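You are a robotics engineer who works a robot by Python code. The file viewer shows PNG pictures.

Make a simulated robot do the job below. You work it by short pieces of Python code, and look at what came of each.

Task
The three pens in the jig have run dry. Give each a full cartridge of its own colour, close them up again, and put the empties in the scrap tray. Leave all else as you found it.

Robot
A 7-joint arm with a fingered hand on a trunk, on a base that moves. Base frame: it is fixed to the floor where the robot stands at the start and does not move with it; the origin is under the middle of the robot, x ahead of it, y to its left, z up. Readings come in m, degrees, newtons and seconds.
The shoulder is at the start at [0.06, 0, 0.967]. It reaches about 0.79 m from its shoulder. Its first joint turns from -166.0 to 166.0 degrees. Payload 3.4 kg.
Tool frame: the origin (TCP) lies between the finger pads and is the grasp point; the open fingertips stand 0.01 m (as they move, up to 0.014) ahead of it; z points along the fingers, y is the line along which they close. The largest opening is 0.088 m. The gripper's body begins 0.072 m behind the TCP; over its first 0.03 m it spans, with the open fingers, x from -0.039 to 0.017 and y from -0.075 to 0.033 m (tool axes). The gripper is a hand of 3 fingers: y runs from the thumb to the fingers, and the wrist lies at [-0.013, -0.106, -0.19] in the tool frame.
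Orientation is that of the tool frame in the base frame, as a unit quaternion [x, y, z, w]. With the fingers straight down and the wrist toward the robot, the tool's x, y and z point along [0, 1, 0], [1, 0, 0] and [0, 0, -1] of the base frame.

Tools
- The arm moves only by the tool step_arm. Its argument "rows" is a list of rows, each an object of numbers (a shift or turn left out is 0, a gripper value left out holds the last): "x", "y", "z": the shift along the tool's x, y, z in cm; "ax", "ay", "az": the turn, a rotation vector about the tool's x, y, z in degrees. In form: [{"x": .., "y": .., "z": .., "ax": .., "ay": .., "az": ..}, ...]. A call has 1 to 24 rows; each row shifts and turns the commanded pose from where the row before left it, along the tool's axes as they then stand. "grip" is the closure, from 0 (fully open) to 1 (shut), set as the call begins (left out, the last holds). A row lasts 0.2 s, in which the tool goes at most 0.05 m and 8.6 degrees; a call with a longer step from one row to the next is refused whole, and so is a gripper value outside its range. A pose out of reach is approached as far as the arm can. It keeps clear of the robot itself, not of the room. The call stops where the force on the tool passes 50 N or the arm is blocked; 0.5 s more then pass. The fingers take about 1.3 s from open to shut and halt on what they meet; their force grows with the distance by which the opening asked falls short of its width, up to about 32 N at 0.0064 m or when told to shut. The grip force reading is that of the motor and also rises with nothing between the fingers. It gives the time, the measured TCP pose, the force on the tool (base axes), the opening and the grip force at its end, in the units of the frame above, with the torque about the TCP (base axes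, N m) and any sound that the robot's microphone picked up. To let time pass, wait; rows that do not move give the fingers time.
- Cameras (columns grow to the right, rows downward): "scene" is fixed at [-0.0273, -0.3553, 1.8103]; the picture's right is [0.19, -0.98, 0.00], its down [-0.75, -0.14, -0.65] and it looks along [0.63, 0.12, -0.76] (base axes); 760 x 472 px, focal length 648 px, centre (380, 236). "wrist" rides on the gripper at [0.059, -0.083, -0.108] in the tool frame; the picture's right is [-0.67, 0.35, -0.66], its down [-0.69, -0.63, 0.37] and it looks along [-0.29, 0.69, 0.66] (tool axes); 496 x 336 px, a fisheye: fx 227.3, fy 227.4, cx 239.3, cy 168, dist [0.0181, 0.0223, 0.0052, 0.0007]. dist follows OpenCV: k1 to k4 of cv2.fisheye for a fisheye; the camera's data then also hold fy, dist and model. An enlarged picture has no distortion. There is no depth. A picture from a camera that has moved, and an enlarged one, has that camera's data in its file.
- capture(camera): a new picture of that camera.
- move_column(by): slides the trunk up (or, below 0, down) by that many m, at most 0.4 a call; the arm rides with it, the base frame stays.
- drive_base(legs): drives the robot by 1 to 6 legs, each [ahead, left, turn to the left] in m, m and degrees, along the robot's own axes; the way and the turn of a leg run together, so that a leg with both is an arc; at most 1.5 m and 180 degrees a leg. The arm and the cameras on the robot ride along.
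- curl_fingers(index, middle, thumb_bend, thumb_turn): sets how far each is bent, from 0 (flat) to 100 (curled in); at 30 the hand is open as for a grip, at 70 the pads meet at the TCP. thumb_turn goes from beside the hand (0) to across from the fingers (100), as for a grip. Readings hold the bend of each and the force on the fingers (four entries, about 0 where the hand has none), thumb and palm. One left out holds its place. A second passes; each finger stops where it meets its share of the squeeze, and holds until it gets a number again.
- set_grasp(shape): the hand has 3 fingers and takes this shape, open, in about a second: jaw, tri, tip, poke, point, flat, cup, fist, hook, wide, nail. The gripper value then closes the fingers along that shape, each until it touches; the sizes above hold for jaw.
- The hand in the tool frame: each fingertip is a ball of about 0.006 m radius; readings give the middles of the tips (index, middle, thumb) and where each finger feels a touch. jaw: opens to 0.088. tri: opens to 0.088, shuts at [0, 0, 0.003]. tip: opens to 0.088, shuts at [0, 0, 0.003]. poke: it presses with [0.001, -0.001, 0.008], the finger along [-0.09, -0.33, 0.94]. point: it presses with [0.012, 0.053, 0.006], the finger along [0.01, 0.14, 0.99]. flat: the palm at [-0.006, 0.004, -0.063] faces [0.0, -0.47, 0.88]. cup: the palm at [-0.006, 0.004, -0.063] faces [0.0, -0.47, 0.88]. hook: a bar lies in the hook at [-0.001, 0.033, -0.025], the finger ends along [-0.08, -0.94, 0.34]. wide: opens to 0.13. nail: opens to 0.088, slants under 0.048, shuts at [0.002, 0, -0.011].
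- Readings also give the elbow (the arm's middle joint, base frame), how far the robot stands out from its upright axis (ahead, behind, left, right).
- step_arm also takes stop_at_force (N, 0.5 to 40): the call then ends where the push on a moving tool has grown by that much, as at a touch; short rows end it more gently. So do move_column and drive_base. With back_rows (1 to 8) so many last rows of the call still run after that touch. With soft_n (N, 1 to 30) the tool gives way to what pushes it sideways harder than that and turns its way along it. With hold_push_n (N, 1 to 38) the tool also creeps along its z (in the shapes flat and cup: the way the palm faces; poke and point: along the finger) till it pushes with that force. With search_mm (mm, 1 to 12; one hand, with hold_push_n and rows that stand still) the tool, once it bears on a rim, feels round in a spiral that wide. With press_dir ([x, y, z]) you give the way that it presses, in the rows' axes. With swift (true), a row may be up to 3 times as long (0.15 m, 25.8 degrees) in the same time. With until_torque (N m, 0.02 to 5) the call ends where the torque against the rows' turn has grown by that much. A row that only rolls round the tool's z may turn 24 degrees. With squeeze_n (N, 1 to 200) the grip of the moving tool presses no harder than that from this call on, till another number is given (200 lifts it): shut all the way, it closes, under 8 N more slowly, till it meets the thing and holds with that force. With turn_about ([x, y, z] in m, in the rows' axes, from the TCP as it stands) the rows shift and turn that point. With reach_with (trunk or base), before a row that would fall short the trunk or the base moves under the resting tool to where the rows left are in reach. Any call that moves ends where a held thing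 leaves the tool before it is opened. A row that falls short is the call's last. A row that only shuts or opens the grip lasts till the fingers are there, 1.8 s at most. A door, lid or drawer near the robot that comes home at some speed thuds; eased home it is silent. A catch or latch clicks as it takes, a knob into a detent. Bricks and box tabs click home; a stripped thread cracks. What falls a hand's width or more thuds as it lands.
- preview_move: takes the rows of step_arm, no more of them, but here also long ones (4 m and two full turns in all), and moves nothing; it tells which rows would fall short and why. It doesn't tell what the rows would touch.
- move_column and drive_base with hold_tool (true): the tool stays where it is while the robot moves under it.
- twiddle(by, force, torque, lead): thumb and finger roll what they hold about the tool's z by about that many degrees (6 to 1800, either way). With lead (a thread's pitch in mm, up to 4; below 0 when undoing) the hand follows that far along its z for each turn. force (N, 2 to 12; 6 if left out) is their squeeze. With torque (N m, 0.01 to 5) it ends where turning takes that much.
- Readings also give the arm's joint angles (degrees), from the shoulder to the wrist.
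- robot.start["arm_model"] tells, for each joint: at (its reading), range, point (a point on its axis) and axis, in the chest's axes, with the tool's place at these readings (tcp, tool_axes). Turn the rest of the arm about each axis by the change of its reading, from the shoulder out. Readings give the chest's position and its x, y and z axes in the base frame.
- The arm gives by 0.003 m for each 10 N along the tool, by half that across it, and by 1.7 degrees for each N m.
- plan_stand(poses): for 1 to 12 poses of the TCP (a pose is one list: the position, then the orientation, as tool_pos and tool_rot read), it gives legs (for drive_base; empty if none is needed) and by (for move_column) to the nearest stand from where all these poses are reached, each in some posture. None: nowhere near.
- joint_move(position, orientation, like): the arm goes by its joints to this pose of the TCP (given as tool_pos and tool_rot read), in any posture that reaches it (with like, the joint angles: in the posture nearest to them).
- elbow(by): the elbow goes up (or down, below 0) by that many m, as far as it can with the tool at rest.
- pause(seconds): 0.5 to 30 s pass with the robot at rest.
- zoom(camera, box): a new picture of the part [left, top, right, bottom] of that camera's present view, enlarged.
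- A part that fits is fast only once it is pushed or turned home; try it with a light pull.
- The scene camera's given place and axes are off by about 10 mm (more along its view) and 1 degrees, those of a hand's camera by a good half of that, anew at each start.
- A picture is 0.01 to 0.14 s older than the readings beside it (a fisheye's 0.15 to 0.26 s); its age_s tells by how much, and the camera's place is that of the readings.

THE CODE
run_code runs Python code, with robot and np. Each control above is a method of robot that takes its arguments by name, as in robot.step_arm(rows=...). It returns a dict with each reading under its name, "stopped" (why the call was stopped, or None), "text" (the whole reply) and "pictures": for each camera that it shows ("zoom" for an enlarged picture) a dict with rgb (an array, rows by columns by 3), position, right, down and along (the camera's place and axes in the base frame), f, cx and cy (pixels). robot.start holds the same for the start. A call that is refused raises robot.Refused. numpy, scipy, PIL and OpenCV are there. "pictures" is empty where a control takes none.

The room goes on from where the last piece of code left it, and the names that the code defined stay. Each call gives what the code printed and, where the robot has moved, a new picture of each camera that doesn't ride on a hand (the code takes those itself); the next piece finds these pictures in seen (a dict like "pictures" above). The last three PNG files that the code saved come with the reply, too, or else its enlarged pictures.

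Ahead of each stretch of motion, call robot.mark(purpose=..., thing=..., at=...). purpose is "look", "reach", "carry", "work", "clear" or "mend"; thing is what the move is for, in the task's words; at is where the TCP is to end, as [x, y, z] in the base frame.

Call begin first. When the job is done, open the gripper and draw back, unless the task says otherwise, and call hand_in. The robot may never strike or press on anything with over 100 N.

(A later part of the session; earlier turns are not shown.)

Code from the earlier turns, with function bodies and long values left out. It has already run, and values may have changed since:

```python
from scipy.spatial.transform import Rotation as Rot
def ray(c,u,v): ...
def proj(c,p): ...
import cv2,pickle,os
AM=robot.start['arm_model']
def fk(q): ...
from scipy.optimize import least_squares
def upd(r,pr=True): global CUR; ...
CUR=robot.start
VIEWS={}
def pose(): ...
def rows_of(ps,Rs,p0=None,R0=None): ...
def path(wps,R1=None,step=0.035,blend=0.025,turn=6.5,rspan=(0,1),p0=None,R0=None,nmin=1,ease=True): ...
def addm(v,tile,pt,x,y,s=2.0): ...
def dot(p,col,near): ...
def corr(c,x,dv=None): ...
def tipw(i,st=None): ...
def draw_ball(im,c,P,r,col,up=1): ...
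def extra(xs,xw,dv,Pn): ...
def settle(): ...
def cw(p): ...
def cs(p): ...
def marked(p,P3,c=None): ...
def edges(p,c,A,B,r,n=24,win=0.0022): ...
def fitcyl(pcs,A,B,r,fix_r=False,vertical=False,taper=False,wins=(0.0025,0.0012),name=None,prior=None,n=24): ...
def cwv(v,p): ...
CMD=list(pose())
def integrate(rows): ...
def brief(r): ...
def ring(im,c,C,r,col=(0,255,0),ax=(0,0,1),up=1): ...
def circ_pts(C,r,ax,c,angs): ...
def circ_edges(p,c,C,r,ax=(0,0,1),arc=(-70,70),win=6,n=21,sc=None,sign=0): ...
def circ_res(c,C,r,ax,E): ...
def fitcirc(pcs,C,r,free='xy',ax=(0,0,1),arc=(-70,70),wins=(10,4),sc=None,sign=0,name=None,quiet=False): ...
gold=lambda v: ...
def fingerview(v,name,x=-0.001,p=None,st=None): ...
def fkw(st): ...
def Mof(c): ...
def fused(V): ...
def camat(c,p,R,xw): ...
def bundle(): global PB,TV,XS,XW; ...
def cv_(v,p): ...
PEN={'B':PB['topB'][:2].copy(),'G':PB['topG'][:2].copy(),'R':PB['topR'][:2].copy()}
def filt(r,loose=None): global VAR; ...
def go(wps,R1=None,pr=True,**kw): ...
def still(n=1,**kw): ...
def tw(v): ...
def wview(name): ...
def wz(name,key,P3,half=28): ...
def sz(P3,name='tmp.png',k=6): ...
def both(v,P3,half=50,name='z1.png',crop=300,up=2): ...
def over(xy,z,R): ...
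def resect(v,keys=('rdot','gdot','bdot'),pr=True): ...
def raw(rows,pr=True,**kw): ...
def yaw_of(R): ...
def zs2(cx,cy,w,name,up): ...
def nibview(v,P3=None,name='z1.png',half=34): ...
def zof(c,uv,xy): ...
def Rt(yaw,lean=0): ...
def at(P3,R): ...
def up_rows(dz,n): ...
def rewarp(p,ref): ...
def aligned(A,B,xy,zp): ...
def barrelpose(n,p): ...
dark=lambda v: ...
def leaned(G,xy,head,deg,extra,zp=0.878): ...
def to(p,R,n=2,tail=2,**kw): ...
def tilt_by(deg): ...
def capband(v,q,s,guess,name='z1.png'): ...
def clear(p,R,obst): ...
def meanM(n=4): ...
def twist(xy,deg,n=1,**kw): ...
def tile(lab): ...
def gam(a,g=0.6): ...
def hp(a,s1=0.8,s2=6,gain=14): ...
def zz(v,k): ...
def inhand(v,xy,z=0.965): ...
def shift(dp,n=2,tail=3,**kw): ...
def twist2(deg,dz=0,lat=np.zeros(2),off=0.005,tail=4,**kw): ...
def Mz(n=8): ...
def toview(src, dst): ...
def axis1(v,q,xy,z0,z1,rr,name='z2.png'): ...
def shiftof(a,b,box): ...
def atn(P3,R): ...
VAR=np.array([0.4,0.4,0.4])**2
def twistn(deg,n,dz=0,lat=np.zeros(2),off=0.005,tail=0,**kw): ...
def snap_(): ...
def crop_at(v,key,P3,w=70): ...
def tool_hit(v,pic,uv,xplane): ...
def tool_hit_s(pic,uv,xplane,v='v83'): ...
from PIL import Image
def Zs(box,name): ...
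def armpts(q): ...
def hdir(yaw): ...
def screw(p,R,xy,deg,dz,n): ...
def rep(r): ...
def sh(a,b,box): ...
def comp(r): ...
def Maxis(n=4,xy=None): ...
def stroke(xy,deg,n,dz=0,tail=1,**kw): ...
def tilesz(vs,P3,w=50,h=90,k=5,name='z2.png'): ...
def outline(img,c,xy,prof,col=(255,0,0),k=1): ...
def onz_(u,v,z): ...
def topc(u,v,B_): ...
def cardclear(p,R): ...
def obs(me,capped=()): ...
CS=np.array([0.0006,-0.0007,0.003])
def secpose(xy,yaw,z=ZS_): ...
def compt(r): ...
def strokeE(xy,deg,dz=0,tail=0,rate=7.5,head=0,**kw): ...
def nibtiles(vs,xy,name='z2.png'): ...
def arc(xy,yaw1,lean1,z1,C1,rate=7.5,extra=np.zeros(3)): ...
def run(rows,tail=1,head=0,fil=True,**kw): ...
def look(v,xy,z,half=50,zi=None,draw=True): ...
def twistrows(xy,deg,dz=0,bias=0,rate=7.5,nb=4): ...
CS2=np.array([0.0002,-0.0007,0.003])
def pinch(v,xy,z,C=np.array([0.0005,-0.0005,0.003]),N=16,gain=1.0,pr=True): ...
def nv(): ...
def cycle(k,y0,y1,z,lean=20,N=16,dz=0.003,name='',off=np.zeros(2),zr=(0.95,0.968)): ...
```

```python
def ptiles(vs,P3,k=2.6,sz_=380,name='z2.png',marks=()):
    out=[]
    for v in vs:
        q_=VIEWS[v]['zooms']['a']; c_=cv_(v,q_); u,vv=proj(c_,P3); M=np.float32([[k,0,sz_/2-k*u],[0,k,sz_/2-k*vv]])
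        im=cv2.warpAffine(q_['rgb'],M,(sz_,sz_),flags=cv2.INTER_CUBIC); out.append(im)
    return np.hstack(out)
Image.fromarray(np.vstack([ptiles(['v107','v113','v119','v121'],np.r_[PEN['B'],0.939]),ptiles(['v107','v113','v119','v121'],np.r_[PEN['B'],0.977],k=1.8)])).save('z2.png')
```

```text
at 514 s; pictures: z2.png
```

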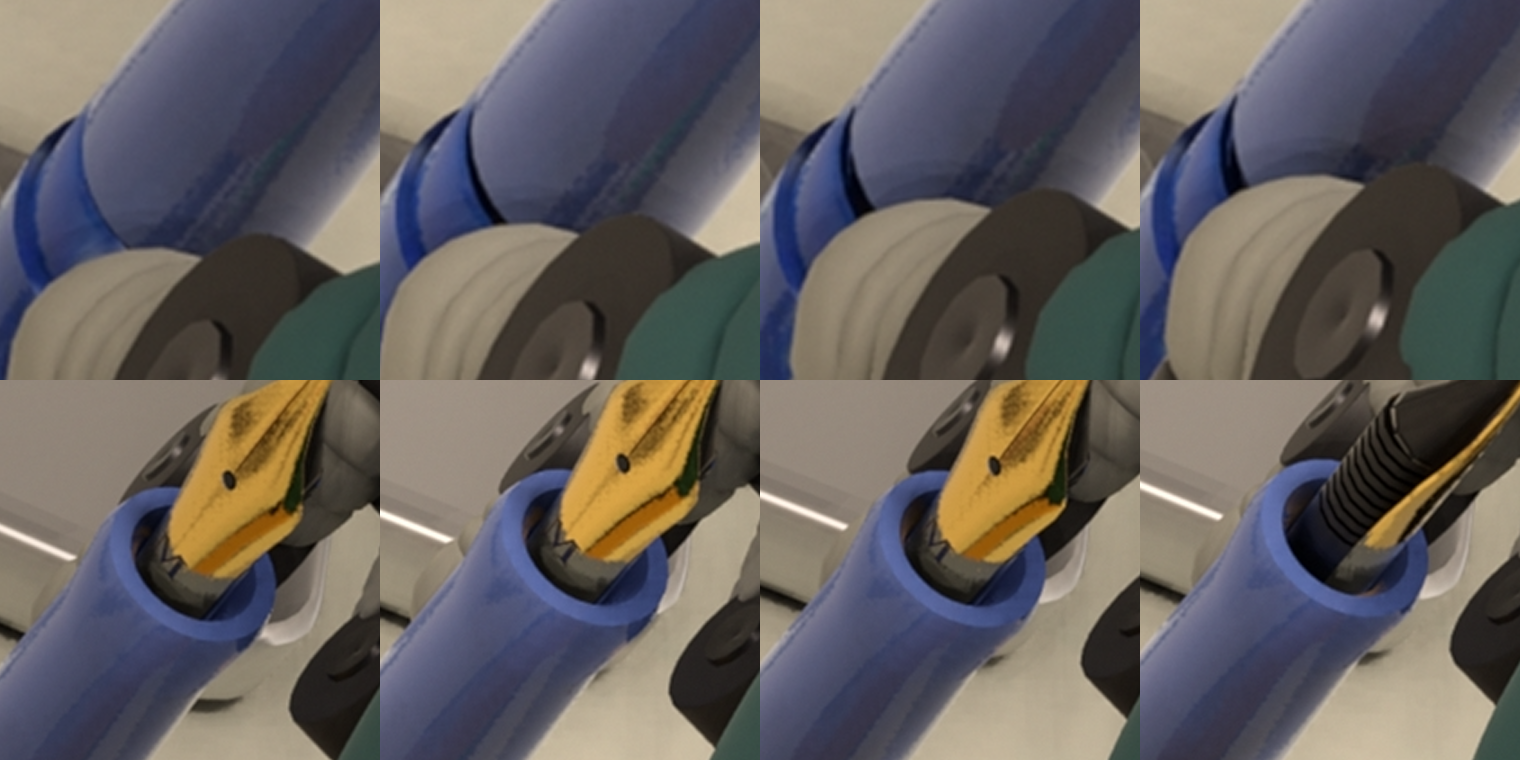

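```python
def wristc(p,R):
    t,Rr,pts=fk(np.array(AM['at'])); return p+R.apply(Rr.inv().apply(pts[5]-t))
def span(k,lean,z,H_,base=(0.079,-0.1193),lim=None):
    ok=[]
    for yaw in range(-200,120,2):
        R=Rt(yaw,lean); p=np.r_[PEN[k],z]-R.apply(CS); d=np.linalg.norm(wristc(p,R)-np.array([base[0]+0.061,base[1],H_]))
        if d<lim: ok.append(yaw)
    return ok[0],ok[-1]
R=Rt(4.8,20); p=np.r_[PEN['B'],0.951]-R.apply(CS); LIM=np.linalg.norm(wristc(p,R)-np.array([0.14,-0.1193,0.9655])); print(LIM,wristc(p,R))
for k,lean,z in [('B',20,0.951),('G',20,0.951),('G',12,0.962),('R',12,0.962),('R',20,0.951)]:
    print(k,lean,[(H_,span(k,lean,z,H_,lim=LIM-0.001)) for H_ in (0.9655,1.03,1.1)], 'closer',span(k,lean,z,1.1,base=(0.115,-0.132),lim=LIM-0.001))
for me,lean,z in [('B',20,0.951),('G',20,0.951),('G',16,0.956),('G',12,0.962),('R',20,0.951),('R',12,0.962)]:
    print(me,lean,z,[(yaw,min(clear(np.r_[PEN[me],z]-Rt(yaw,lean).apply(CS),Rt(yaw,lean),obs(me)).values())) for yaw in range(-160,41,15)])
```

```text
0.5756902666789214 [ 0.5013 -0.5372  1.1276]
B 20 [(0.9655, (-148, 4)), (1.03, (-154, 10)), (1.1, (-158, 14))] closer (-176, 28)
G 20 [(0.9655, (-148, 16)), (1.03, (-154, 22)), (1.1, (-158, 26))] closer (-176, 44)
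G 12 [(0.9655, (-134, 24)), (1.03, (-144, 32)), (1.1, (-148, 38))] closer (-168, 56)
R 12 [(0.9655, (-130, 34)), (1.03, (-138, 42)), (1.1, (-144, 48))] closer (-166, 68)
R 20 [(0.9655, (-142, 26)), (1.03, (-150, 32)), (1.1, (-152, 36))] closer (-172, 54)
B 20 0.951 [(-160, 7), (-145, 1), (-130, 2), (-115, 9), (-100, 19), (-85, 31), (-70, 42), (-55, 53), (-40, 60), (-25, 67), (-10, 68), (5, 59), (20, 50), (35, 40)]
G 20 0.951 [(-160, 7), (-145, 1), (-130, 1), (-115, 8), (-100, 18), (-85, 16), (-70, 16), (-55, 6), (-40, 8), (-25, 6), (-10, 7), (5, 8), (20, 7), (35, 1)]
G 16 0.956 [(-160, 13), (-145, 6), (-130, 4), (-115, 8), (-100, 17), (-85, 19), (-70, 21), (-55, 15), (-40, 17), (-25, 16), (-10, 16), (5, 16), (20, 13), (35, 6)]
G 12 0.962 [(-160, 19), (-145, 12), (-130, 8), (-115, 10), (-100, 17), (-85, 22), (-70, 26), (-55, 25), (-40, 27), (-25, 27), (-10, 27), (5, 27), (20, 19), (35, 12)]
R 20 0.951 [(-160, 50), (-145, 40), (-130, 31), (-115, 23), (-100, 18), (-85, 16), (-70, 16), (-55, 6), (-40, 7), (-25, 6), (-10, 7), (5, 7), (20, 7), (35, 1)]
R 12 0.962 [(-160, 46), (-145, 37), (-130, 28), (-115, 21), (-100, 19), (-85, 21), (-70, 26), (-55, 25), (-40, 27), (-25, 27), (-10, 27), (5, 26), (20, 19), (35, 12)]
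at 514 s; pictures: none, as the robot has not moved
```

```python
robot.mark(purpose='work',thing='grip section of the blue pen',at=(np.r_[PEN['B'],0.956]-Rt(-124,15).apply(CS)).round(4).tolist())
r=run(arc(PEN['B'],-60,17,0.955,CS2),head=1,tail=0,grip=0.72,fil=False)
r=upd(robot.move_column(by=0.125,hold_tool=True),False); print(r['text'])
print(pose()[0]-CMD[0],(pose()[1]*CMD[1].inv()).as_rotvec(degrees=True))
```

```text
t 517.8 yaw -60 Fh 0.7 Fy -0.5 Fz -0.8 p [0.5974, -0.4529, 0.957] ff [0.0, 0.1, 0.1] Mz 0.0 tips [[-0.1, 18.9, 3.2], [-0.7, -19.3, 1.7]]  
clock: 520.2
tool_pos: [0.5973, -0.4524, 0.9571]
tool_rot: [0.955, 0.257, 0.145, -0.038]
wrist_force: [-0.6, -0.5, 0.0]
moment: [0.03, 0.02, -0.02]
finger_gap: 0.0249
grasp_force: 0.1
shape: tip
bend: [58.0, 93.0, 58.0, 100.0]
finger forces: [0.0, 0.0, 0.0, 0.1, 0.0, 0.0]
fingertips: [[-0.0001, 0.0189, 0.0032], [-0.0071, -0.0037, -0.0398], [-0.0007, -0.0193, 0.0017]]
joint angles: [40.9, 33.2, 3.0, 92.9, -5.7, 13.7, 31.8]
elbow: [0.2674, -0.2284, 1.291]
trunk travel left (down, up): [-0.564, 0.026]
robot x, y, heading: [0.0797, -0.1176, -0.0]
stands out: [0.539, 0.276, 0.27, 0.384]
chest position: [0.0787, -0.1198, 1.0904]
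chest axes: [[1.0, 0.0, 0.0002], [0.0, 1.0, 0.0], [-0.0002, 0.0, 1.0]]
[-0.0016 -0.001  -0.0007] [ 0.0222 -0.2609  0.1074]
at 520 s; pictures: scene
```

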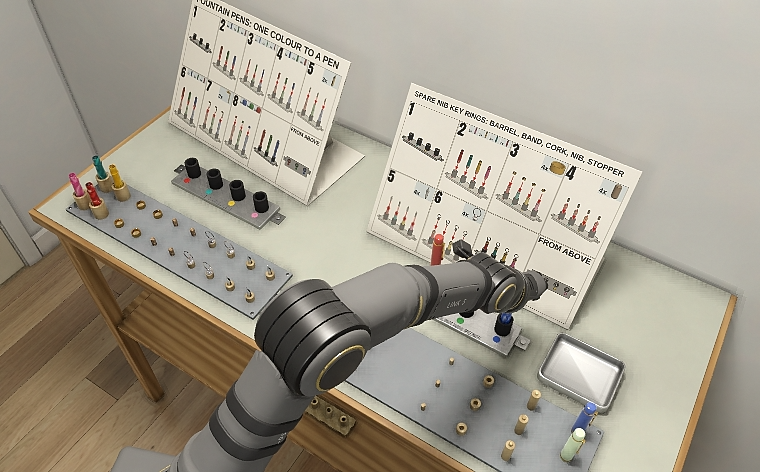

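```python
H=1.0904; VAR=VAR+0.8**2; filt(CUR)
def cycle(k,y0,y1,z,lean=15,N=15,dz=0.003,off=np.zeros(2),zr=(0.955,0.969),opened=False,rate=8.0,bias=0,tail=2,lk=True):
    xy=PEN[k]; nm={'B':'blue','G':'green','R':'red'}[k]
    robot.mark(purpose='work',thing='grip section of the %s pen'%nm,at=(np.r_[xy,z]-Rt(y1,lean).apply(CS)).round(4).tolist())
    r=run(arc(xy+off,y0,lean,z,CS2,rate=rate),head=0 if opened else 1,tail=1,grip=0.75)
    v=nv(); q,s=look(v,xy,0.96,zi=z,draw=False)
    try: a=axis1(v,q,xy,zr[0],zr[1],(0.0062,0.0055))
    except Exception as e: a=xy; print('no fit',e)
    if np.linalg.norm(a-xy)>0.0015: print('edge fit off',a-xy); a=xy
    AX=pinch(v,(a+xy)/2,z,N=N)
    rows=twistrows(AX,y1-y0,dz=dz,rate=rate,bias=bias); t=robot.preview_move(rows=rows)['text'].split('\n')[0]
    if not t.startswith('every row'): print(t); return None
    r=run(rows,fil=False,tail=tail)
    v2=nv(); q,s=look(v2,xy,0.96,zi=z,draw=False); nibtiles([v,v2],xy)
    return r
r=cycle('B',-123,16,0.956,opened=True)
```

```text
t 522.5 yaw -123 Fh 0.3 Fy -0.1 Fz -0.3 p [0.5982, -0.4509, 0.9578] ff [0.0, 0.0, 0.0] Mz 0.0 tips [[0.4, 16.8, 2.9], [0.1, -17.5, 2.7]]  
   reading-cmd [-0.1 -0.6 -1. ] [-0.27  0.09 -0.43]
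resect ['bdot'] [ 0.598  -0.4507  0.9582] [ 0.1  0.1 -0.1] [ 0. -0. -0.] res [-0.1  0.1]
v123 TV-CMD [-0.3 -0.2 -0.2] inhand [ 0.41 -1.27  2.43]
fit [ 0.6001 -0.4509  0.955 ] [ 0.6001 -0.4509  0.969 ] dia mm [12.1901 11.4566] n 48 inl 38 tilt [0. 0.]
shift [0.5 0.4 0. ] t 524.5 yaw -123 Fh -1.3 Fy -0.9 Fz -0.2 p [0.5984, -0.4493, 0.9572] ff [4.9, 0.0, 6.0] Mz 0.04 tips [[0.1, 10.8, 3.6], [-0.6, -10.2, 2.9]]  
t 528.8 yaw 16 Fh 3.3 Fy -3.2 Fz -2.7 p [0.6009, -0.4537, 0.9597] ff [11.4, 0.1, 13.4] Mz -0.05 tips [[1.3, 9.5, 3.1], [0.6, -10.1, 2.3]]  
resect ['rdot', 'gdot', 'bdot'] [ 0.6015 -0.4522  0.9608] [ 0.5  0.5 -0. ] [ 0.04 -0.02 -0.14] res [ 2.6 -0.4  0.2 -0.4 -2.4  0.4]
v124 TV-CMD [ 0.5 -0.7 -0.7] inhand [ 1.17 -1.35  5.23]
at 529 s; pictures: scene, z1.png, z2.png
```

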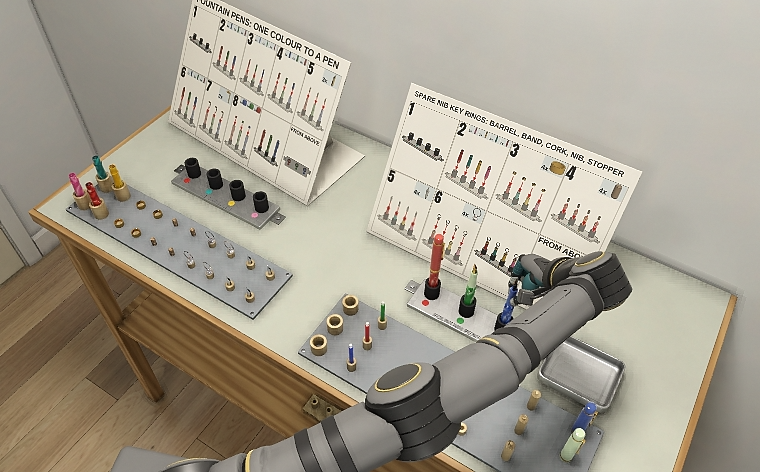

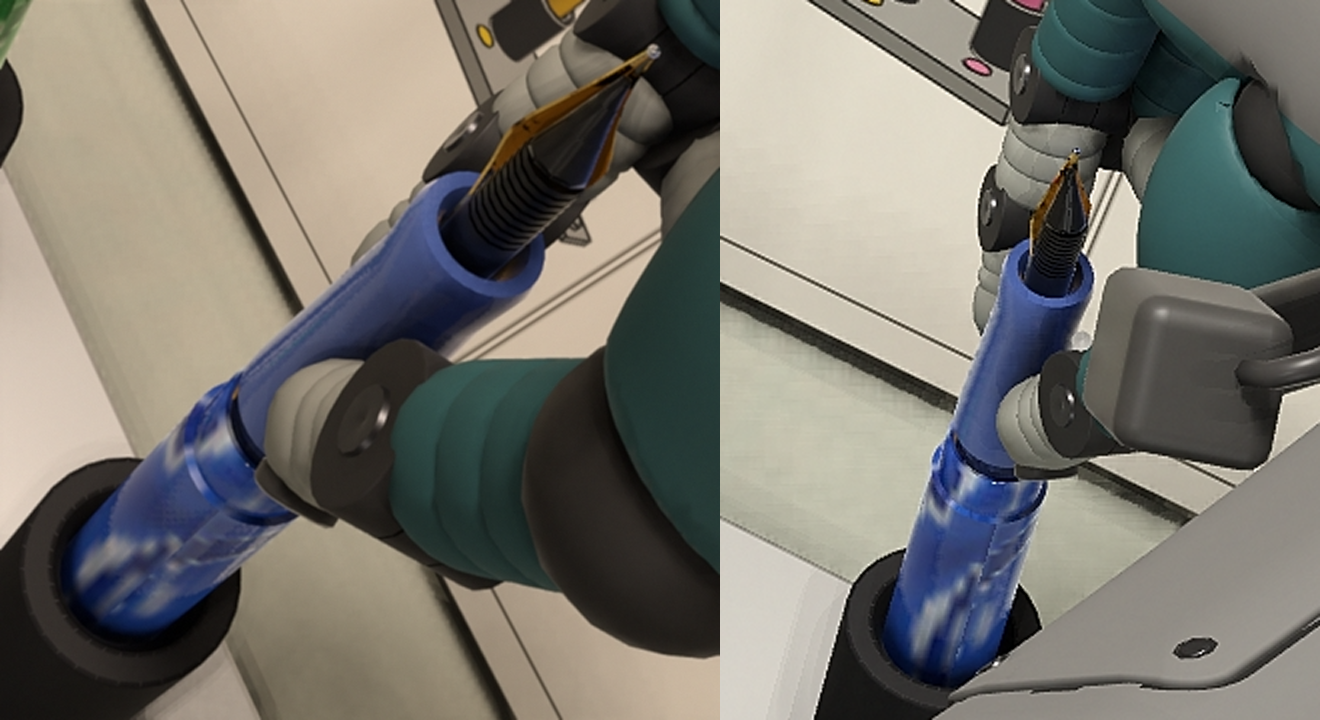

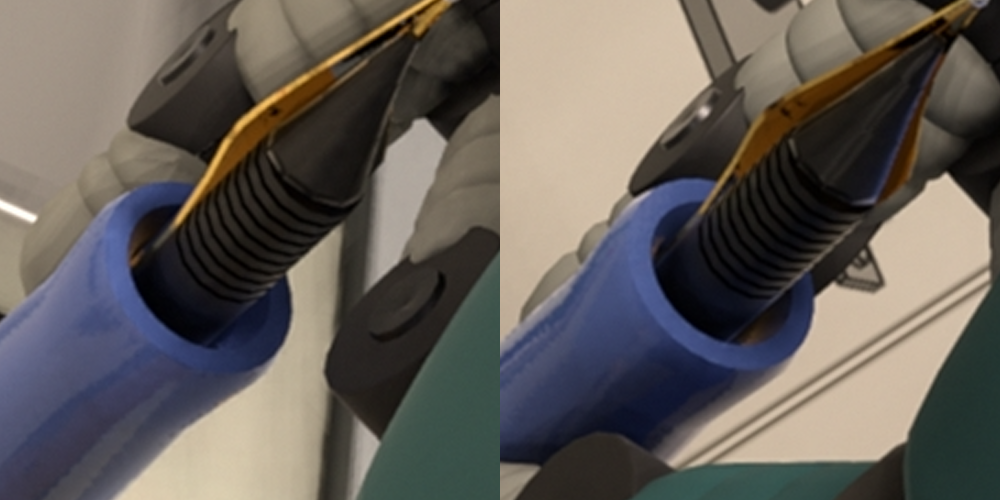

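```python
def pinch(v,xy,z,C=np.array([0.0005,-0.0005,0.003]),N=16,gain=1.0,pr=True,tail=4):
    p,R=TV[v]; d=np.r_[xy,z]-(p+R.apply(C)); d[2]=0; AXc=np.array(xy)-(p-CMD[0])[:2]
    r=shift(d*gain,n=1,tail=tail,pr=False,grip=1.0,squeeze_n=N)
    if pr: print('shift',np.round(d*1000,1),compt(r))
    return AXc
for i in range(3):
    r=cycle('B',-123,16,0.956,dz=0.0035)
    if r is None: break
    F=np.array(r['mean force'])
    if F[2]>-1.5 or np.hypot(F[0],F[1])>6.5 or r.get('heard') or min(r['finger forces'][0],r['finger forces'][4])<5: break
```

```text
t 535.0 yaw -123 Fh 0.2 Fy 0.1 Fz 0.6 p [0.5979, -0.4505, 0.958] ff [0.1, 0.0, 0.0] Mz -0.02 tips [[-0.8, 16.6, 3.1], [-0.2, -17.0, 2.1]]  
   reading-cmd [-0.4 -0.2 -0.8] [ 0.   -0.33  0.21]
resect ['bdot'] [ 0.5983 -0.4504  0.958 ] [ 0.3  0.3 -0.2] [ 0.01 -0.01 -0.  ] res [-0.2  0.2]
v125 TV-CMD [ 0.1 -0.  -0.5] inhand [ 0.36 -0.79  2.2 ]
fit [ 0.6001 -0.4509  0.955 ] [ 0.6001 -0.4509  0.969 ] dia mm [12.2266 11.5204] n 48 inl 41 tilt [0. 0.]
shift [0.1 0.1 0. ] t 537.1 yaw -123 Fh 0.0 Fy -1.7 Fz 0.2 p [0.5968, -0.4513, 0.9596] ff [14.8, 0.1, 15.8] Mz 0.04 tips [[2.9, 8.9, 3.0], [-0.6, -9.9, 2.0]]  
t 541.4 yaw 16 Fh 5.0 Fy 0.0 Fz -4.8 p [0.5996, -0.4518, 0.9611] ff [13.3, 0.0, 13.1] Mz -0.01 tips [[0.4, 8.9, 2.4], [1.5, -9.7, 2.7]]  
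resect ['rdot', 'gdot', 'bdot'] [ 0.6009 -0.4517  0.9616] [ 0.8  0.2 -0.2] [ 0.02 -0.03 -0.15] res [ 2.8 -0.2  0.3 -0.5 -2.4  0.3]
v126 TV-CMD [ 0.3 -0.1 -0.4] inhand [ 0.28 -0.91  5.91]
t 547.4 yaw -123 Fh -0.6 Fy -0.3 Fz 0.8 p [0.5989, -0.4519, 0.9589] ff [0.1, 0.1, 0.0] Mz -0.03 tips [[0.1, 16.9, 4.7], [-0.5, -17.8, 2.3]]  
   reading-cmd [ 0.6 -1.6  0.1] [ 0.12 -0.38  0.09]
resect ['bdot'] [ 0.5989 -0.4505  0.9588] [ 0.1  0.7 -0.2] [ 0.02 -0.   -0.  ] res [-0.   0.5]
v127 TV-CMD [ 0.4  0.2 -0. ] inhand [-0.38 -0.61  2.84]
fit [ 0.6001 -0.4509  0.955 ] [ 0.6001 -0.4509  0.969 ] dia mm [12.3057 11.6713] n 48 inl 39 tilt [0. 0.]
shift [-0.4  0.2  0. ] t 549.8 yaw -123 Fh 0.1 Fy 1.5 Fz -0.1 p [0.5986, -0.4521, 0.9586] ff [15.2, 0.1, 13.1] Mz -0.01 tips [[1.1, 8.4, 2.5], [0.3, -10.8, 2.3]]  
t 554.0 yaw 16 Fh 0.3 Fy -0.7 Fz 0.6 p [0.6007, -0.4523, 0.9634] ff [14.3, 0.0, 13.9] Mz -0.03 tips [[1.1, 8.7, 4.4], [-0.9, -11.4, 2.7]]  
resect ['rdot', 'gdot', 'bdot'] [ 0.6011 -0.4517  0.9631] [0.6 0.6 0.3] [ 0.04 -0.02 -0.12] res [ 2.1 -0.5  0.2 -0.6 -1.9  0.5]
v128 TV-CMD [0.8 0.1 0.7] inhand [-0.04 -1.15  7.29]
at 554 s; pictures: scene, z1.png, z2.png
```

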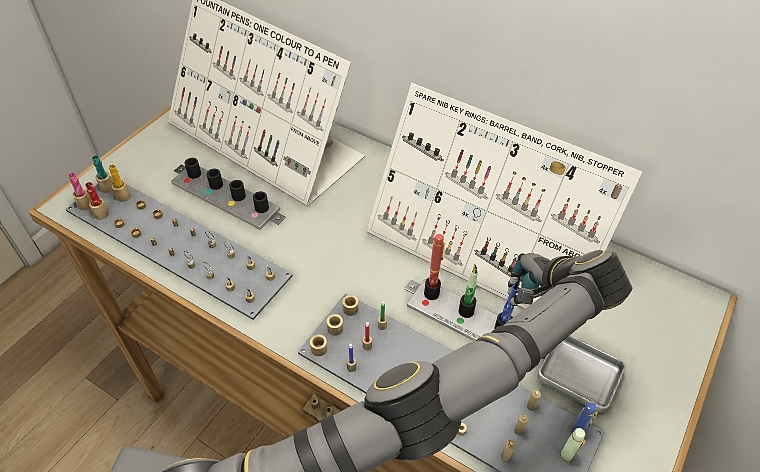

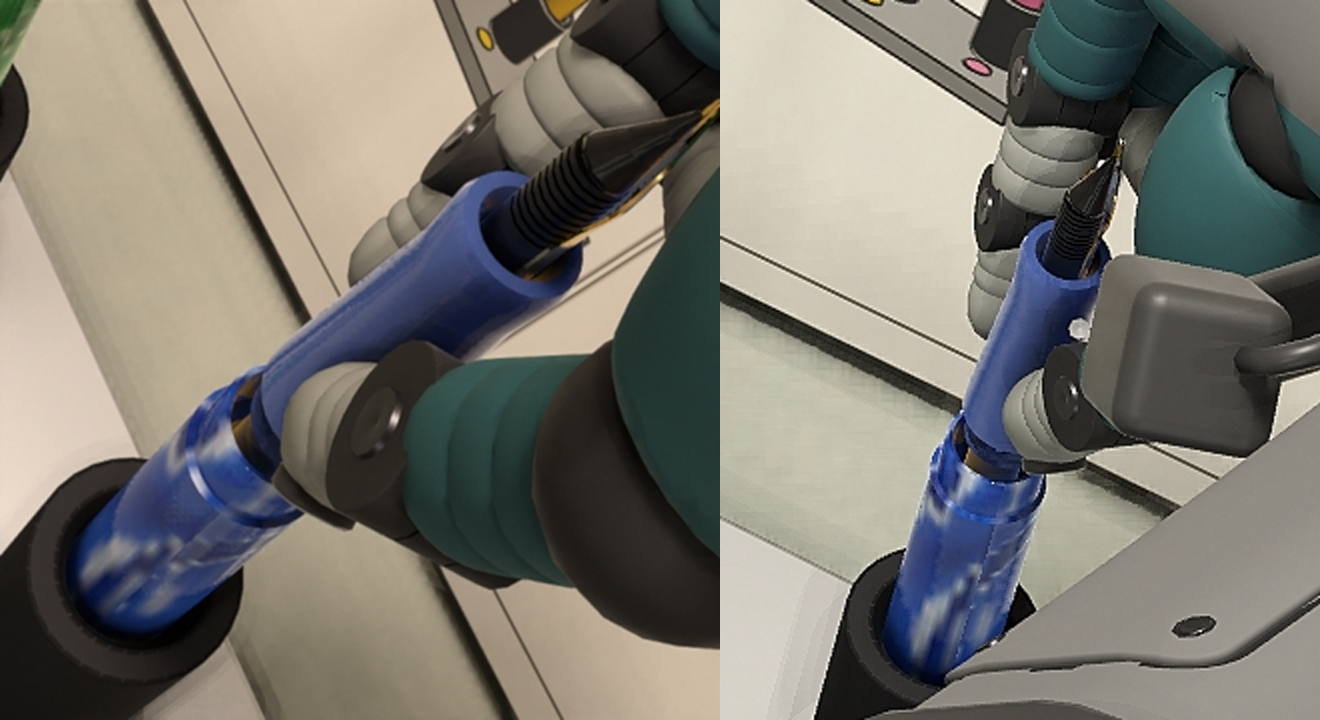

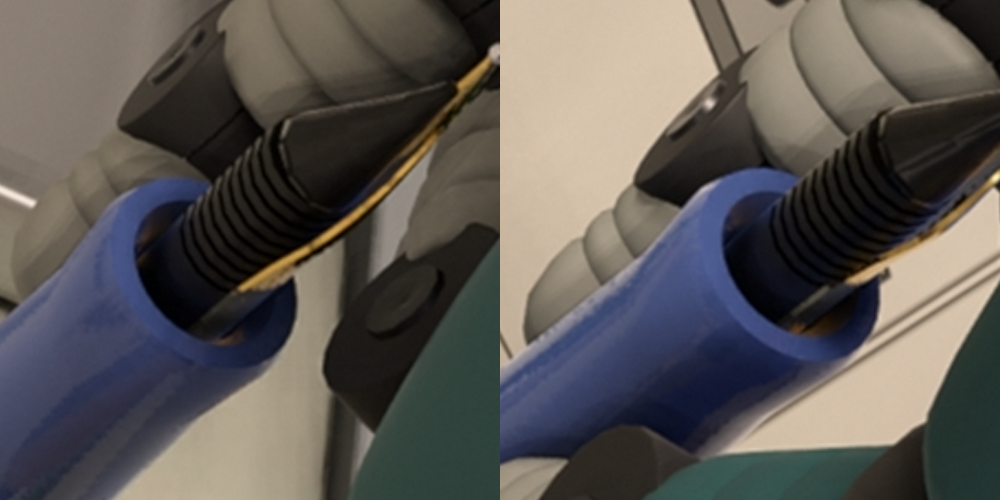

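```python
robot.mark(purpose='carry',thing='grip section of the blue pen',at=[0.517,-0.372,0.89])
r=go([CMD[0]+[0,0,0.024]],step=0.007,tail=1,squeeze_n=10,grip=1.0); print(compt(r))
q,s=look('v129',PEN['B'],0.965,half=50)
```

```text
{'clock': 555.5, 'tool_pos': [0.599, -0.4531, 0.9875], 'wrist_force': [0.6, 0.1, -0.1], 'finger_gap': 0.0063, 'finger forces': [9.8, 0.1, 0.0, 0.0, 9.6, 0.0], 'fingertips': [[-0.0004, 0.0085, 0.0037], [-0.0067, -0.0022, -0.0491], [0.0017, -0.0113, 0.0025]], 'joint angles': [60.1, 70.4, 46.0, 30.1, -3.9, 78.0, -54.9]}
  rows 6 est [ 0.6    -0.4521  0.9866] reading-cmd [-1.3 -1.3  1.1] [ 0.15 -0.1  -0.04]
t 555.5 yaw 16 Fh -0.1 Fy 0.6 Fz -0.1 p [0.599, -0.4531, 0.9875] ff [9.8, 0.1, 9.6] Mz 0.0 tips [[-0.4, 8.5, 3.7], [1.7, -11.3, 2.5]]  
resect ['rdot', 'gdot', 'bdot'] [ 0.6002 -0.4517  0.9871] [ 0.5  0.7 -0.1] [ 0.01 -0.01 -0.01] res [ 0.3  0.6 -0.1 -0.2 -0.3 -0.7]
v129 TV-CMD [0.2 0.4 0.5] inhand [-4.15 -0.26 21.78]
at 555 s; pictures: scene, z1.png, z3.png
```

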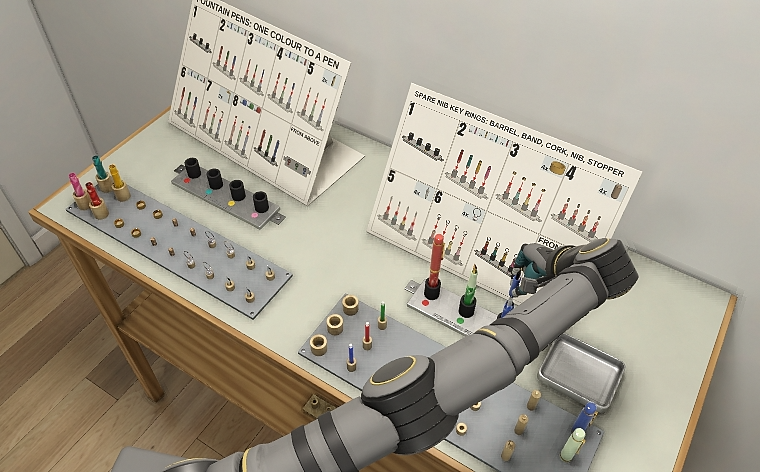

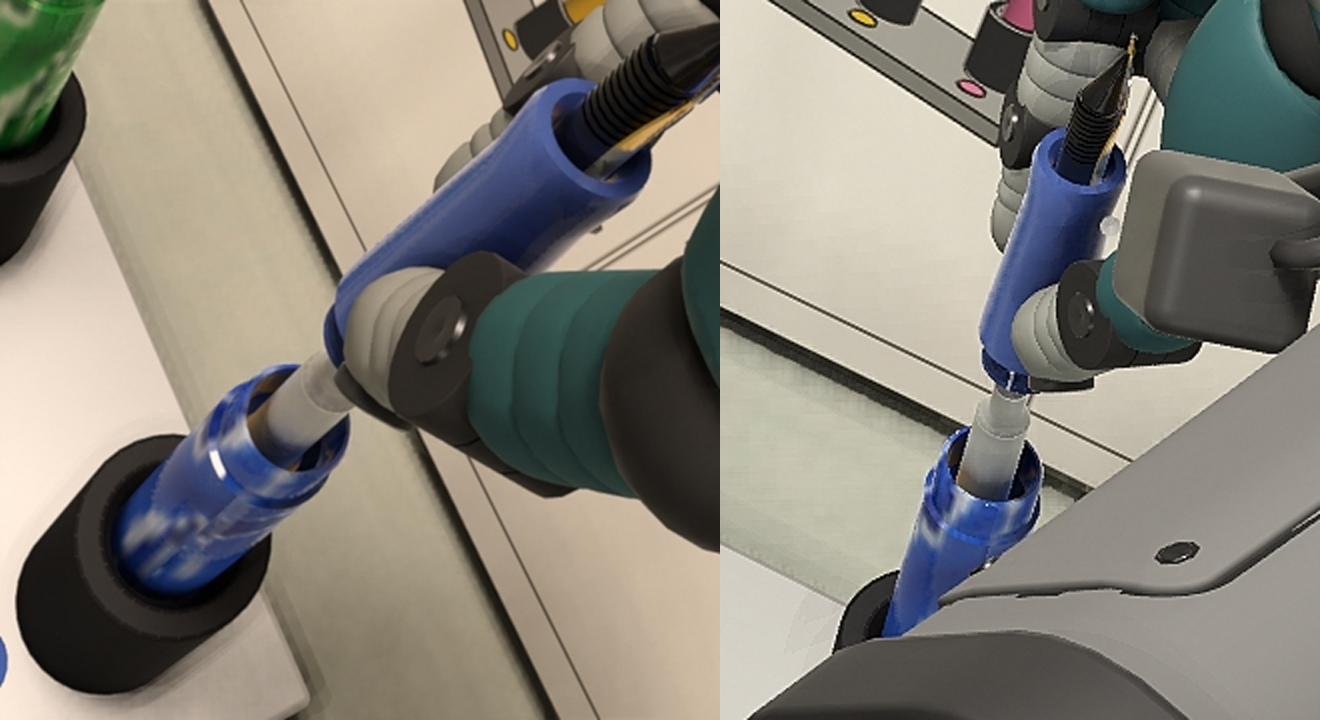

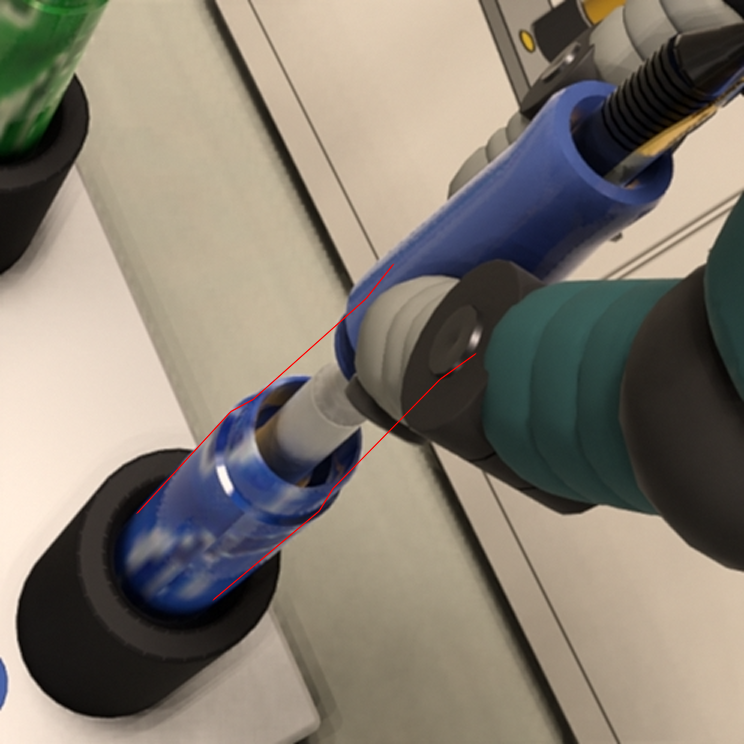

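```python
q99=VIEWS['v99']['zooms']['a']; c99=cv_('v99',q99)
Ct,rt=fitcirc([(q99,c99)],np.r_[PEN['B'],0.9765],0.0042,free='xyr',arc=(-180,180),wins=(5,3),name='z2.png')
for z0,z1 in [(0.940,0.950),(0.950,0.960),(0.960,0.970)]:
    A,B,rr=fitcyl([(q99,c99)],np.r_[PEN['B'],z0],np.r_[PEN['B'],z1],(0.0062,0.006),vertical=True,taper=True,wins=(0.0012,0.0008),prior=lambda a,b,q_:list((a[:2]-PEN['B'])/0.0001))
s96=VIEWS['v96']['scene']
Ct2,rt2=fitcirc([(s96,cs(s96))],np.r_[PEN['B'],0.9765],0.0042,free='xyr',arc=(-110,110),wins=(3,2),name='z3.png')
```

```text
circle [ 0.5992 -0.4507  0.9765] dia mm 8.75 n 19 inl 17
fit [ 0.5995 -0.4502  0.94  ] [ 0.5995 -0.4502  0.95  ] dia mm [13.6345 12.8416] n 48 inl 46 tilt [0. 0.]
fit [ 0.5994 -0.4502  0.95  ] [ 0.5994 -0.4502  0.96  ] dia mm [12.8159 11.7025] n 48 inl 48 tilt [0. 0.]
fit [ 0.5994 -0.4502  0.96  ] [ 0.5994 -0.4502  0.97  ] dia mm [11.6051 10.7754] n 48 inl 45 tilt [0. 0.]
circle [ 0.5999 -0.4502  0.9765] dia mm 8.71 n 21 inl 21
at 555 s; pictures: z2.png, z3.png
```

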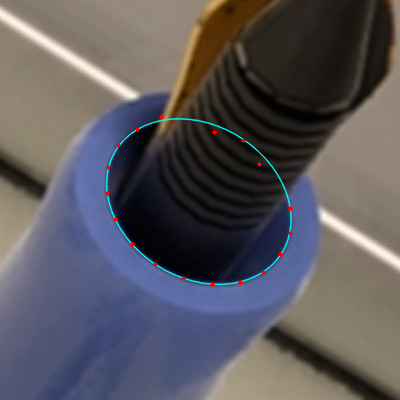

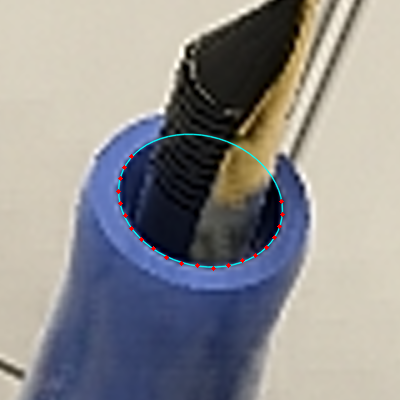

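```python
SECP=np.array([(0.0063,0.00539),(0.0163,0.00582),(0.0263,0.00641),(0.0363,0.0068)])
def fitrev(pcs,T,u,prof,ring=None,wins=(0.0025,0.001),name='z2.png',prior=None,n=8,rarc=(-120,120),sig=(0.003,0.1)):
    """pose of a turned part: T = centre of its top, u = its axis upward; prof = (depth below top, radius) pairs"""
    T=np.array(T,float); u=np.array(u,float)/np.linalg.norm(u); T0=T.copy(); u0=u.copy()
    for win in wins:
        RY=[];ER=[];DR=[]
        for p,c in pcs:
            pts=[]
            for (w0,r0),(w1,r1) in zip(prof[:-1],prof[1:]):
                if r0 is None or r1 is None or np.isnan(r0+r1): continue
                for sg,t,uv in edges(p,c,T-u*w1,T-u*w0,(r1,r0),n=n,win=win):
                    RY.append((sg,r1+t*(r0-r1),*ray(c,*uv))); pts.append(uv)
            e=np.zeros((0,2))
            if ring:
                px=c['f']/np.linalg.norm(T-c['position']); e=circ_edges(p,c,T,ring,u,rarc,max(win*px*0.7,2))
            ER.append(e); DR.append(pts+list(e))
        def un(x): v=u+np.r_[x[3:5],0]; return T+x[:3],v/np.linalg.norm(v)
        def f(x):
            a,ax=un(x); res=[]
            for sg,rad,o,d in RY:
                nn=np.cross(ax,d); nn/=np.linalg.norm(nn); res.append((((o-a)@nn)*sg-rad)/0.00012)
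            for (p,c),e in zip(pcs,ER): res+=list(circ_res(c,a,ring,ax,e)/0.00012)
            res+=list((a-T0)/sig[0])+list((ax-u0)[:2]/sig[1])
            if prior: res+=list(prior(a,ax))
            return np.array(res)
        s=least_squares(f,np.zeros(5),loss='cauchy',x_scale=[0.001]*3+[0.03]*2); T,u=un(s.x)
    m=len(RY)+sum(len(e) for e in ER); print('top',np.round(T,4),'tilt',np.round(np.degrees(u[:2]),1),'n',m,'inl',int((abs(s.fun[:m])<1.5).sum()))
    if name:
        ims=[]; L=prof[-1][0]
        for (p,c),pts in zip(pcs,DR):
            a,b=proj(c,T),proj(c,T-u*L); k=420/max(np.linalg.norm(a-b)+60,120); ce=(a+b)/2; M=np.array([[k,0,300-k*ce[0]],[0,k,300-k*ce[1]]])
            im=cv2.warpAffine(p['rgb'],M,(600,600),flags=cv2.INTER_CUBIC)
            for sg in(-1,1):
                sv=np.cross(u,T-c['position']); sv/=np.linalg.norm(sv)
                P_=np.array([proj(c,T-u*w+sg*sv*r_) for w,r_ in prof if not np.isnan(r_)])*k+M[:,2]; cv2.polylines(im,[np.round(P_*16).astype(np.int32)],False,(0,255,255),1,cv2.LINE_AA,4)
            if ring: cv2.polylines(im,[np.round((circ_pts(T,ring,u,c,np.arange(0,361,10))*k+M[:,2])*16).astype(np.int32)],True,(0,255,255),1,cv2.LINE_AA,4)
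            for uv in pts: cv2.circle(im,tuple(np.round(uv*k+M[:,2]).astype(int).tolist()),2,(255,0,0),-1)
            ims.append(im)
        Image.fromarray(np.hstack(ims)).save(name)
    return T,u
def tohand(v,T,u): p,R=TV[v]; return R.inv().apply(T-p),R.inv().apply(u)
def ypinch(v,y0=-0.0009,s0=0.0005,s1=0.04):
    p,R=TV[v]
    def pr(T,u):
        t,a=R.inv().apply(T-p),R.inv().apply(u); c_=t-a*(t[2]-0.003)/a[2]; return [(c_[1]-y0)/s0]*3+[a[1]/s1]*3
    return pr
v='v129'; p,R=TV[v]; q=VIEWS[v]['zooms']['a']; s=VIEWS[v]['scene']
u0=Rot.from_rotvec(R.apply([0,1,0])*np.radians(-4)).apply([0,0,1.]); T0=p+R.apply(CS)+u0*0.023
T,u=fitrev([(q,cv_(v,q)),(s,cs(s))],T0,u0,SECP,ring=0.004365,prior=ypinch(v),wins=(0.003,0.0018,0.0008))
TH,UH=tohand(v,T,u); print(np.round(TH*1000,1),np.round(UH,3),'lean',np.degrees(np.arctan2(UH[0],-UH[2])))
```

```text
top [ 0.5946 -0.4494  1.0161] tilt [-10.1   1.7] n 106 inl 48
[ 11.2  -4.7 -27. ] [ 0.33  -0.159 -0.93 ] lean 19.545809059900417
at 555 s; pictures: z2.png
```

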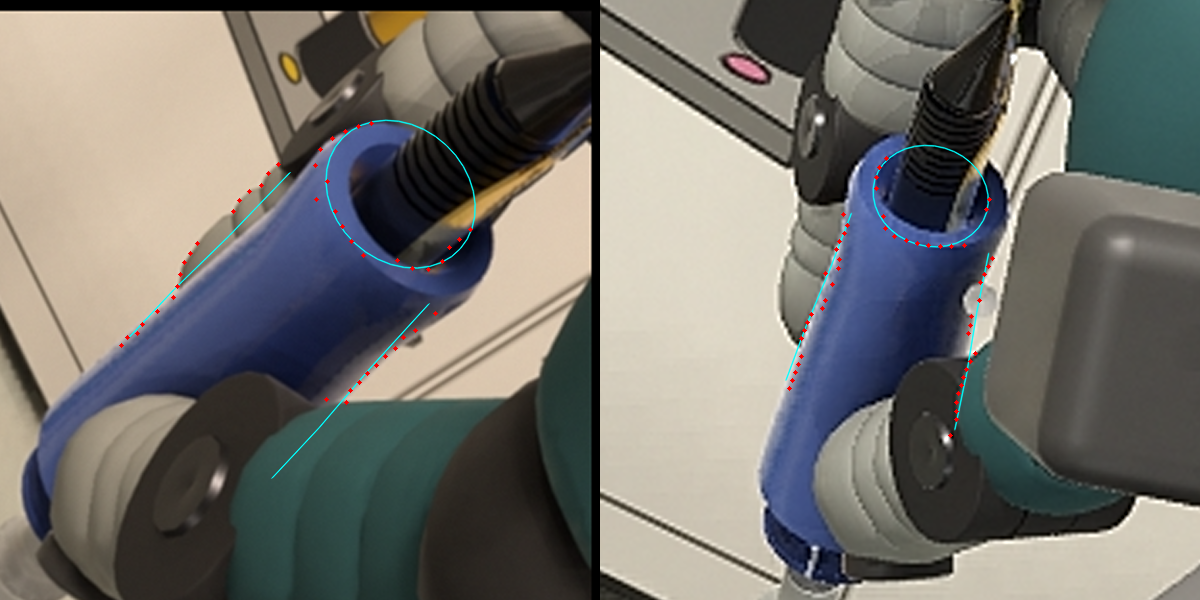

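```python
def seed(v,q,uv,y0=-0.0009):
    p,R=TV[v]; o,d=ray(cv_(v,q),*uv); ot,dt=R.inv().apply(o-p),R.inv().apply(d); T=o+d*(y0-ot[1])/dt[1]; u=T-(p+R.apply([0.0005,y0,0.003])); return T,u/np.linalg.norm(u)
T0,u0=seed(v,q,(618/1.5,146/1.5)); print(T0,u0)
T,u=fitrev([(q,cv_(v,q)),(s,cs(s))],T0,u0,SECP,ring=0.004365,prior=ypinch(v),wins=(0.0014,0.0009,0.0006))
TH,UH=tohand(v,T,u); print(np.round(TH*1000,1),np.round(UH,3),'lean',np.degrees(np.arctan2(UH[0],-UH[2])),'at pinch',np.round((TH-UH*(TH[2]-0.003)/UH[2])*1000,1))
```

```text
[ 0.599  -0.451   1.0111] [ 0.0006 -0.0074  1.    ]
top [ 0.6008 -0.4505  1.0094] tilt [ 2.4 -0.2] n 109 inl 76
[  6.8   1.  -21.2] [ 0.245  0.041 -0.969] lean 14.1926391623036 at pinch [ 0.7 -0.   3. ]
at 555 s; pictures: z2.png
```

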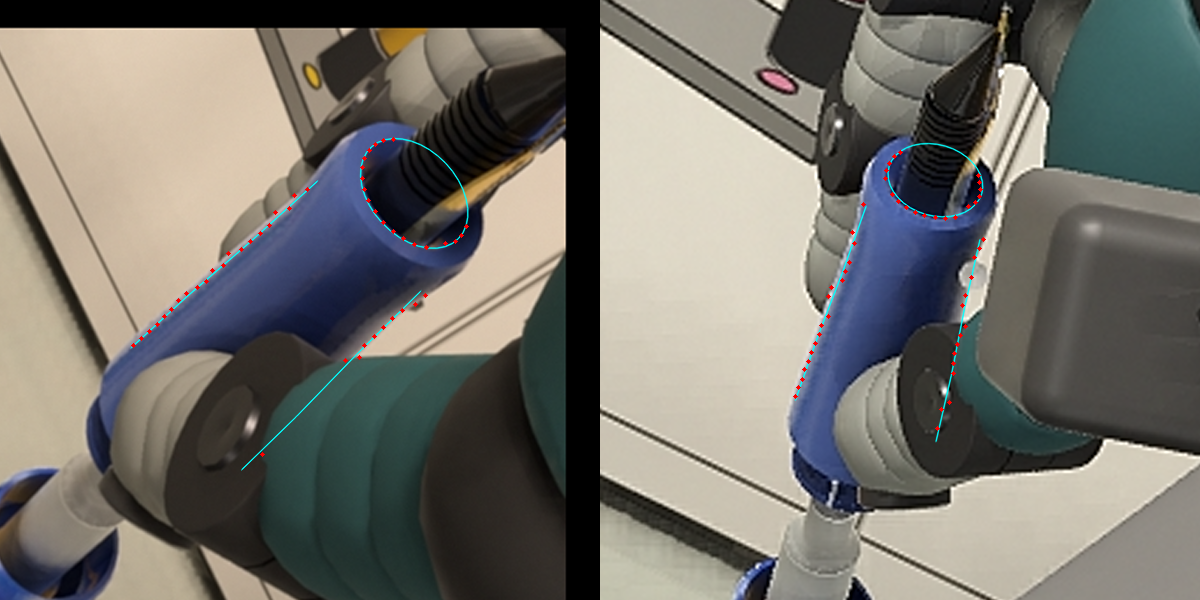

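```python
def trace(rows,ob,lim=18):
    p,R=CMD[0].copy(),CMD[1]; worst={}
    for w in rows:
        p=p+R.apply([w.get(k,0)/100 for k in 'xyz']); R=R*Rot.from_rotvec([w.get(k,0) for k in('ax','ay','az')],degrees=True)
        for k,d in clear(p,R,ob).items(): worst[k]=min(worst.get(k,999),d)
    return {k:d for k,d in worst.items() if d<lim+20}
def move(wps,R1,ob,tail=1,head=0,**kw):
    pk={k:kw.pop(k) for k in ['step','blend','turn','rspan','nmin','ease'] if k in kw}
    rows=path(wps,R1,p0=CMD[0],R0=CMD[1],**pk); w=trace(rows,ob); t=robot.preview_move(rows=rows)['text'].split('\n')[0]; print('rows',len(rows),w,t)
    assert t.startswith('every row') and min(list(w.values())+[99])>3
    return run(rows,tail=tail,head=head,**kw)
PEG=PB['peg3'][:2].copy()
ob=obs('B',('R',)); ob['B']=(PEN['B'],0.956,0.008)
RP=Rt(-100,14.5); pP=np.r_[PEG,0.897]-RP.apply(CS)
r=move([CMD[0]+[-0.012,0.004,0.008],np.r_[0.545,-0.405,0.985],pP+[0,0,0.03],pP],RP,ob,turn=7.5,rspan=(0,0.85),blend=0.03,tail=2)
v=nv(); q,s=both(v,np.r_[PEG,0.893],half=55)
```

```text
rows 20 {} every row is in reach
t 559.9 yaw -100 Fh -0.1 Fy 0.0 Fz -0.5 p [0.5166, -0.3716, 0.901] ff [9.2, 0.1, 9.2] Mz -0.02 tips [[1.1, 8.2, 4.2], [0.7, -11.1, 2.5]]  
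   reading-cmd [1.2 0.8 1.2] [0.22 0.19 0.2 ]
at 560 s; pictures: scene, z1.png
```

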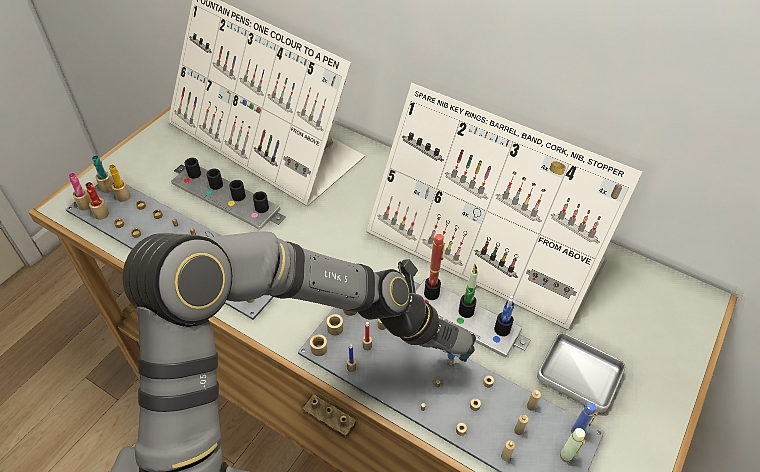

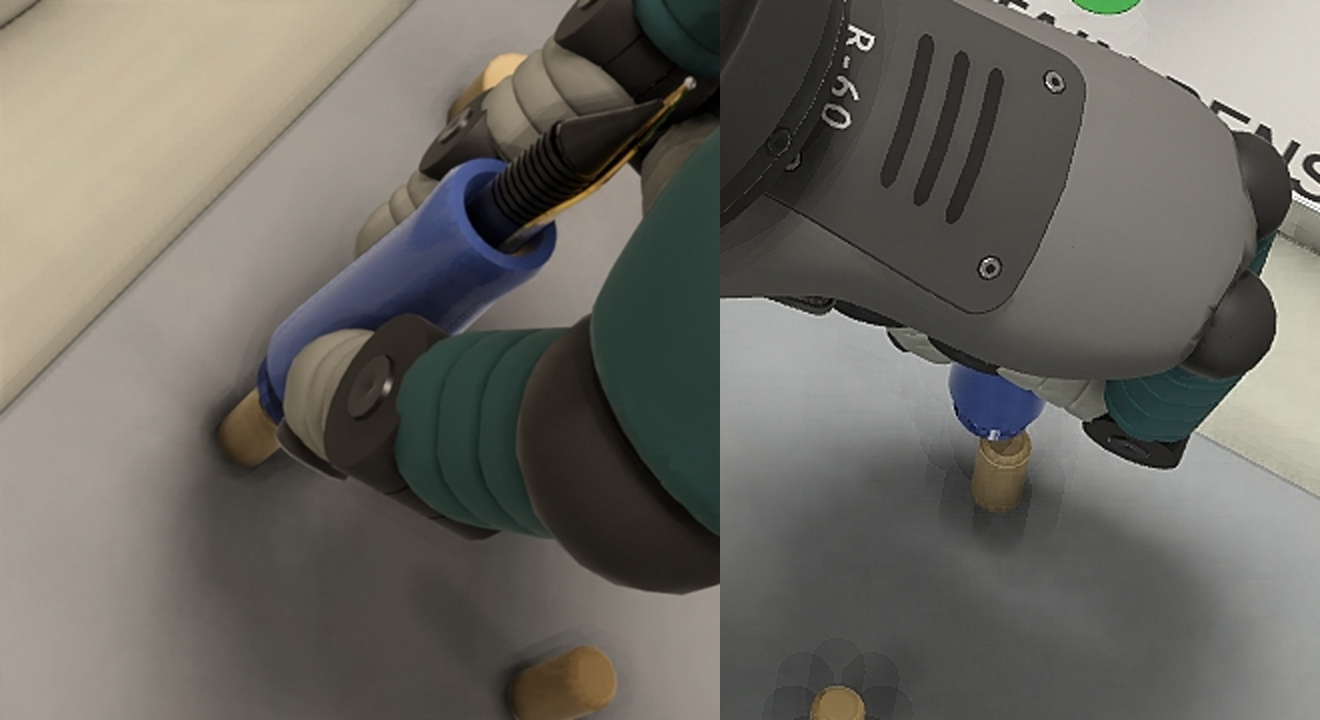

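```python
print(v); s=VIEWS[v]['scene']; q=VIEWS[v]['zooms']['a']
q2=wz(v,'b',np.r_[PEG,0.872],half=22)
Ap,Bp,rp=fitcyl([(q2,cv_(v,q2)),(s,cs(s))],np.r_[PEG,0.856],np.r_[PEG,0.866],0.0036,vertical=True,wins=(0.002,0.001),name='z3.png')
p,R=TV[v]; T,u=fitrev([(q,cv_(v,q))],p+R.apply(TH),R.apply(UH),SECP,ring=0.004365,prior=ypinch(v,s1=0.2),wins=(0.0014,0.0008))
def crop(pic,c,P3,h,k):
    u_,v_=proj(c,P3); M=np.float32([[k,0,h-k*u_],[0,k,h-k*v_]]); return cv2.warpAffine(pic['rgb'],M,(2*h,2*h),flags=cv2.INTER_CUBIC),M
def drawc(im,M,c,C,r_,ax=(0,0,1),col=(255,0,0)):
    cv2.polylines(im,[np.round((circ_pts(C,r_,ax,c,np.arange(0,361,10))*M[0,0]+M[:,2])*16).astype(np.int32)],True,col,1,cv2.LINE_AA,4)
ims=[]
for pic,c_,k in [(q2,cv_(v,q2),1.6),(s,cs(s),7)]:
    im,M=crop(pic,c_,np.r_[PEG,0.876],350,k); drawc(im,M,c_,T-u*0.0371,0.0068,u); drawc(im,M,c_,np.r_[Ap[:2],0.871],0.0036,col=(0,255,0)); ims.append(im)
Image.fromarray(np.hstack(ims)).save('z1.png')
```

```text
v129
fit [ 0.5177 -0.3719  0.856 ] [ 0.5177 -0.3719  0.866 ] dia mm [7.013 7.013] n 95 inl 68 tilt [0. 0.]
top [ 0.5163 -0.3733  0.9235] tilt [0.  1.7] n 61 inl 36
at 560 s; pictures: z3.png, z2.png, z1.png
```

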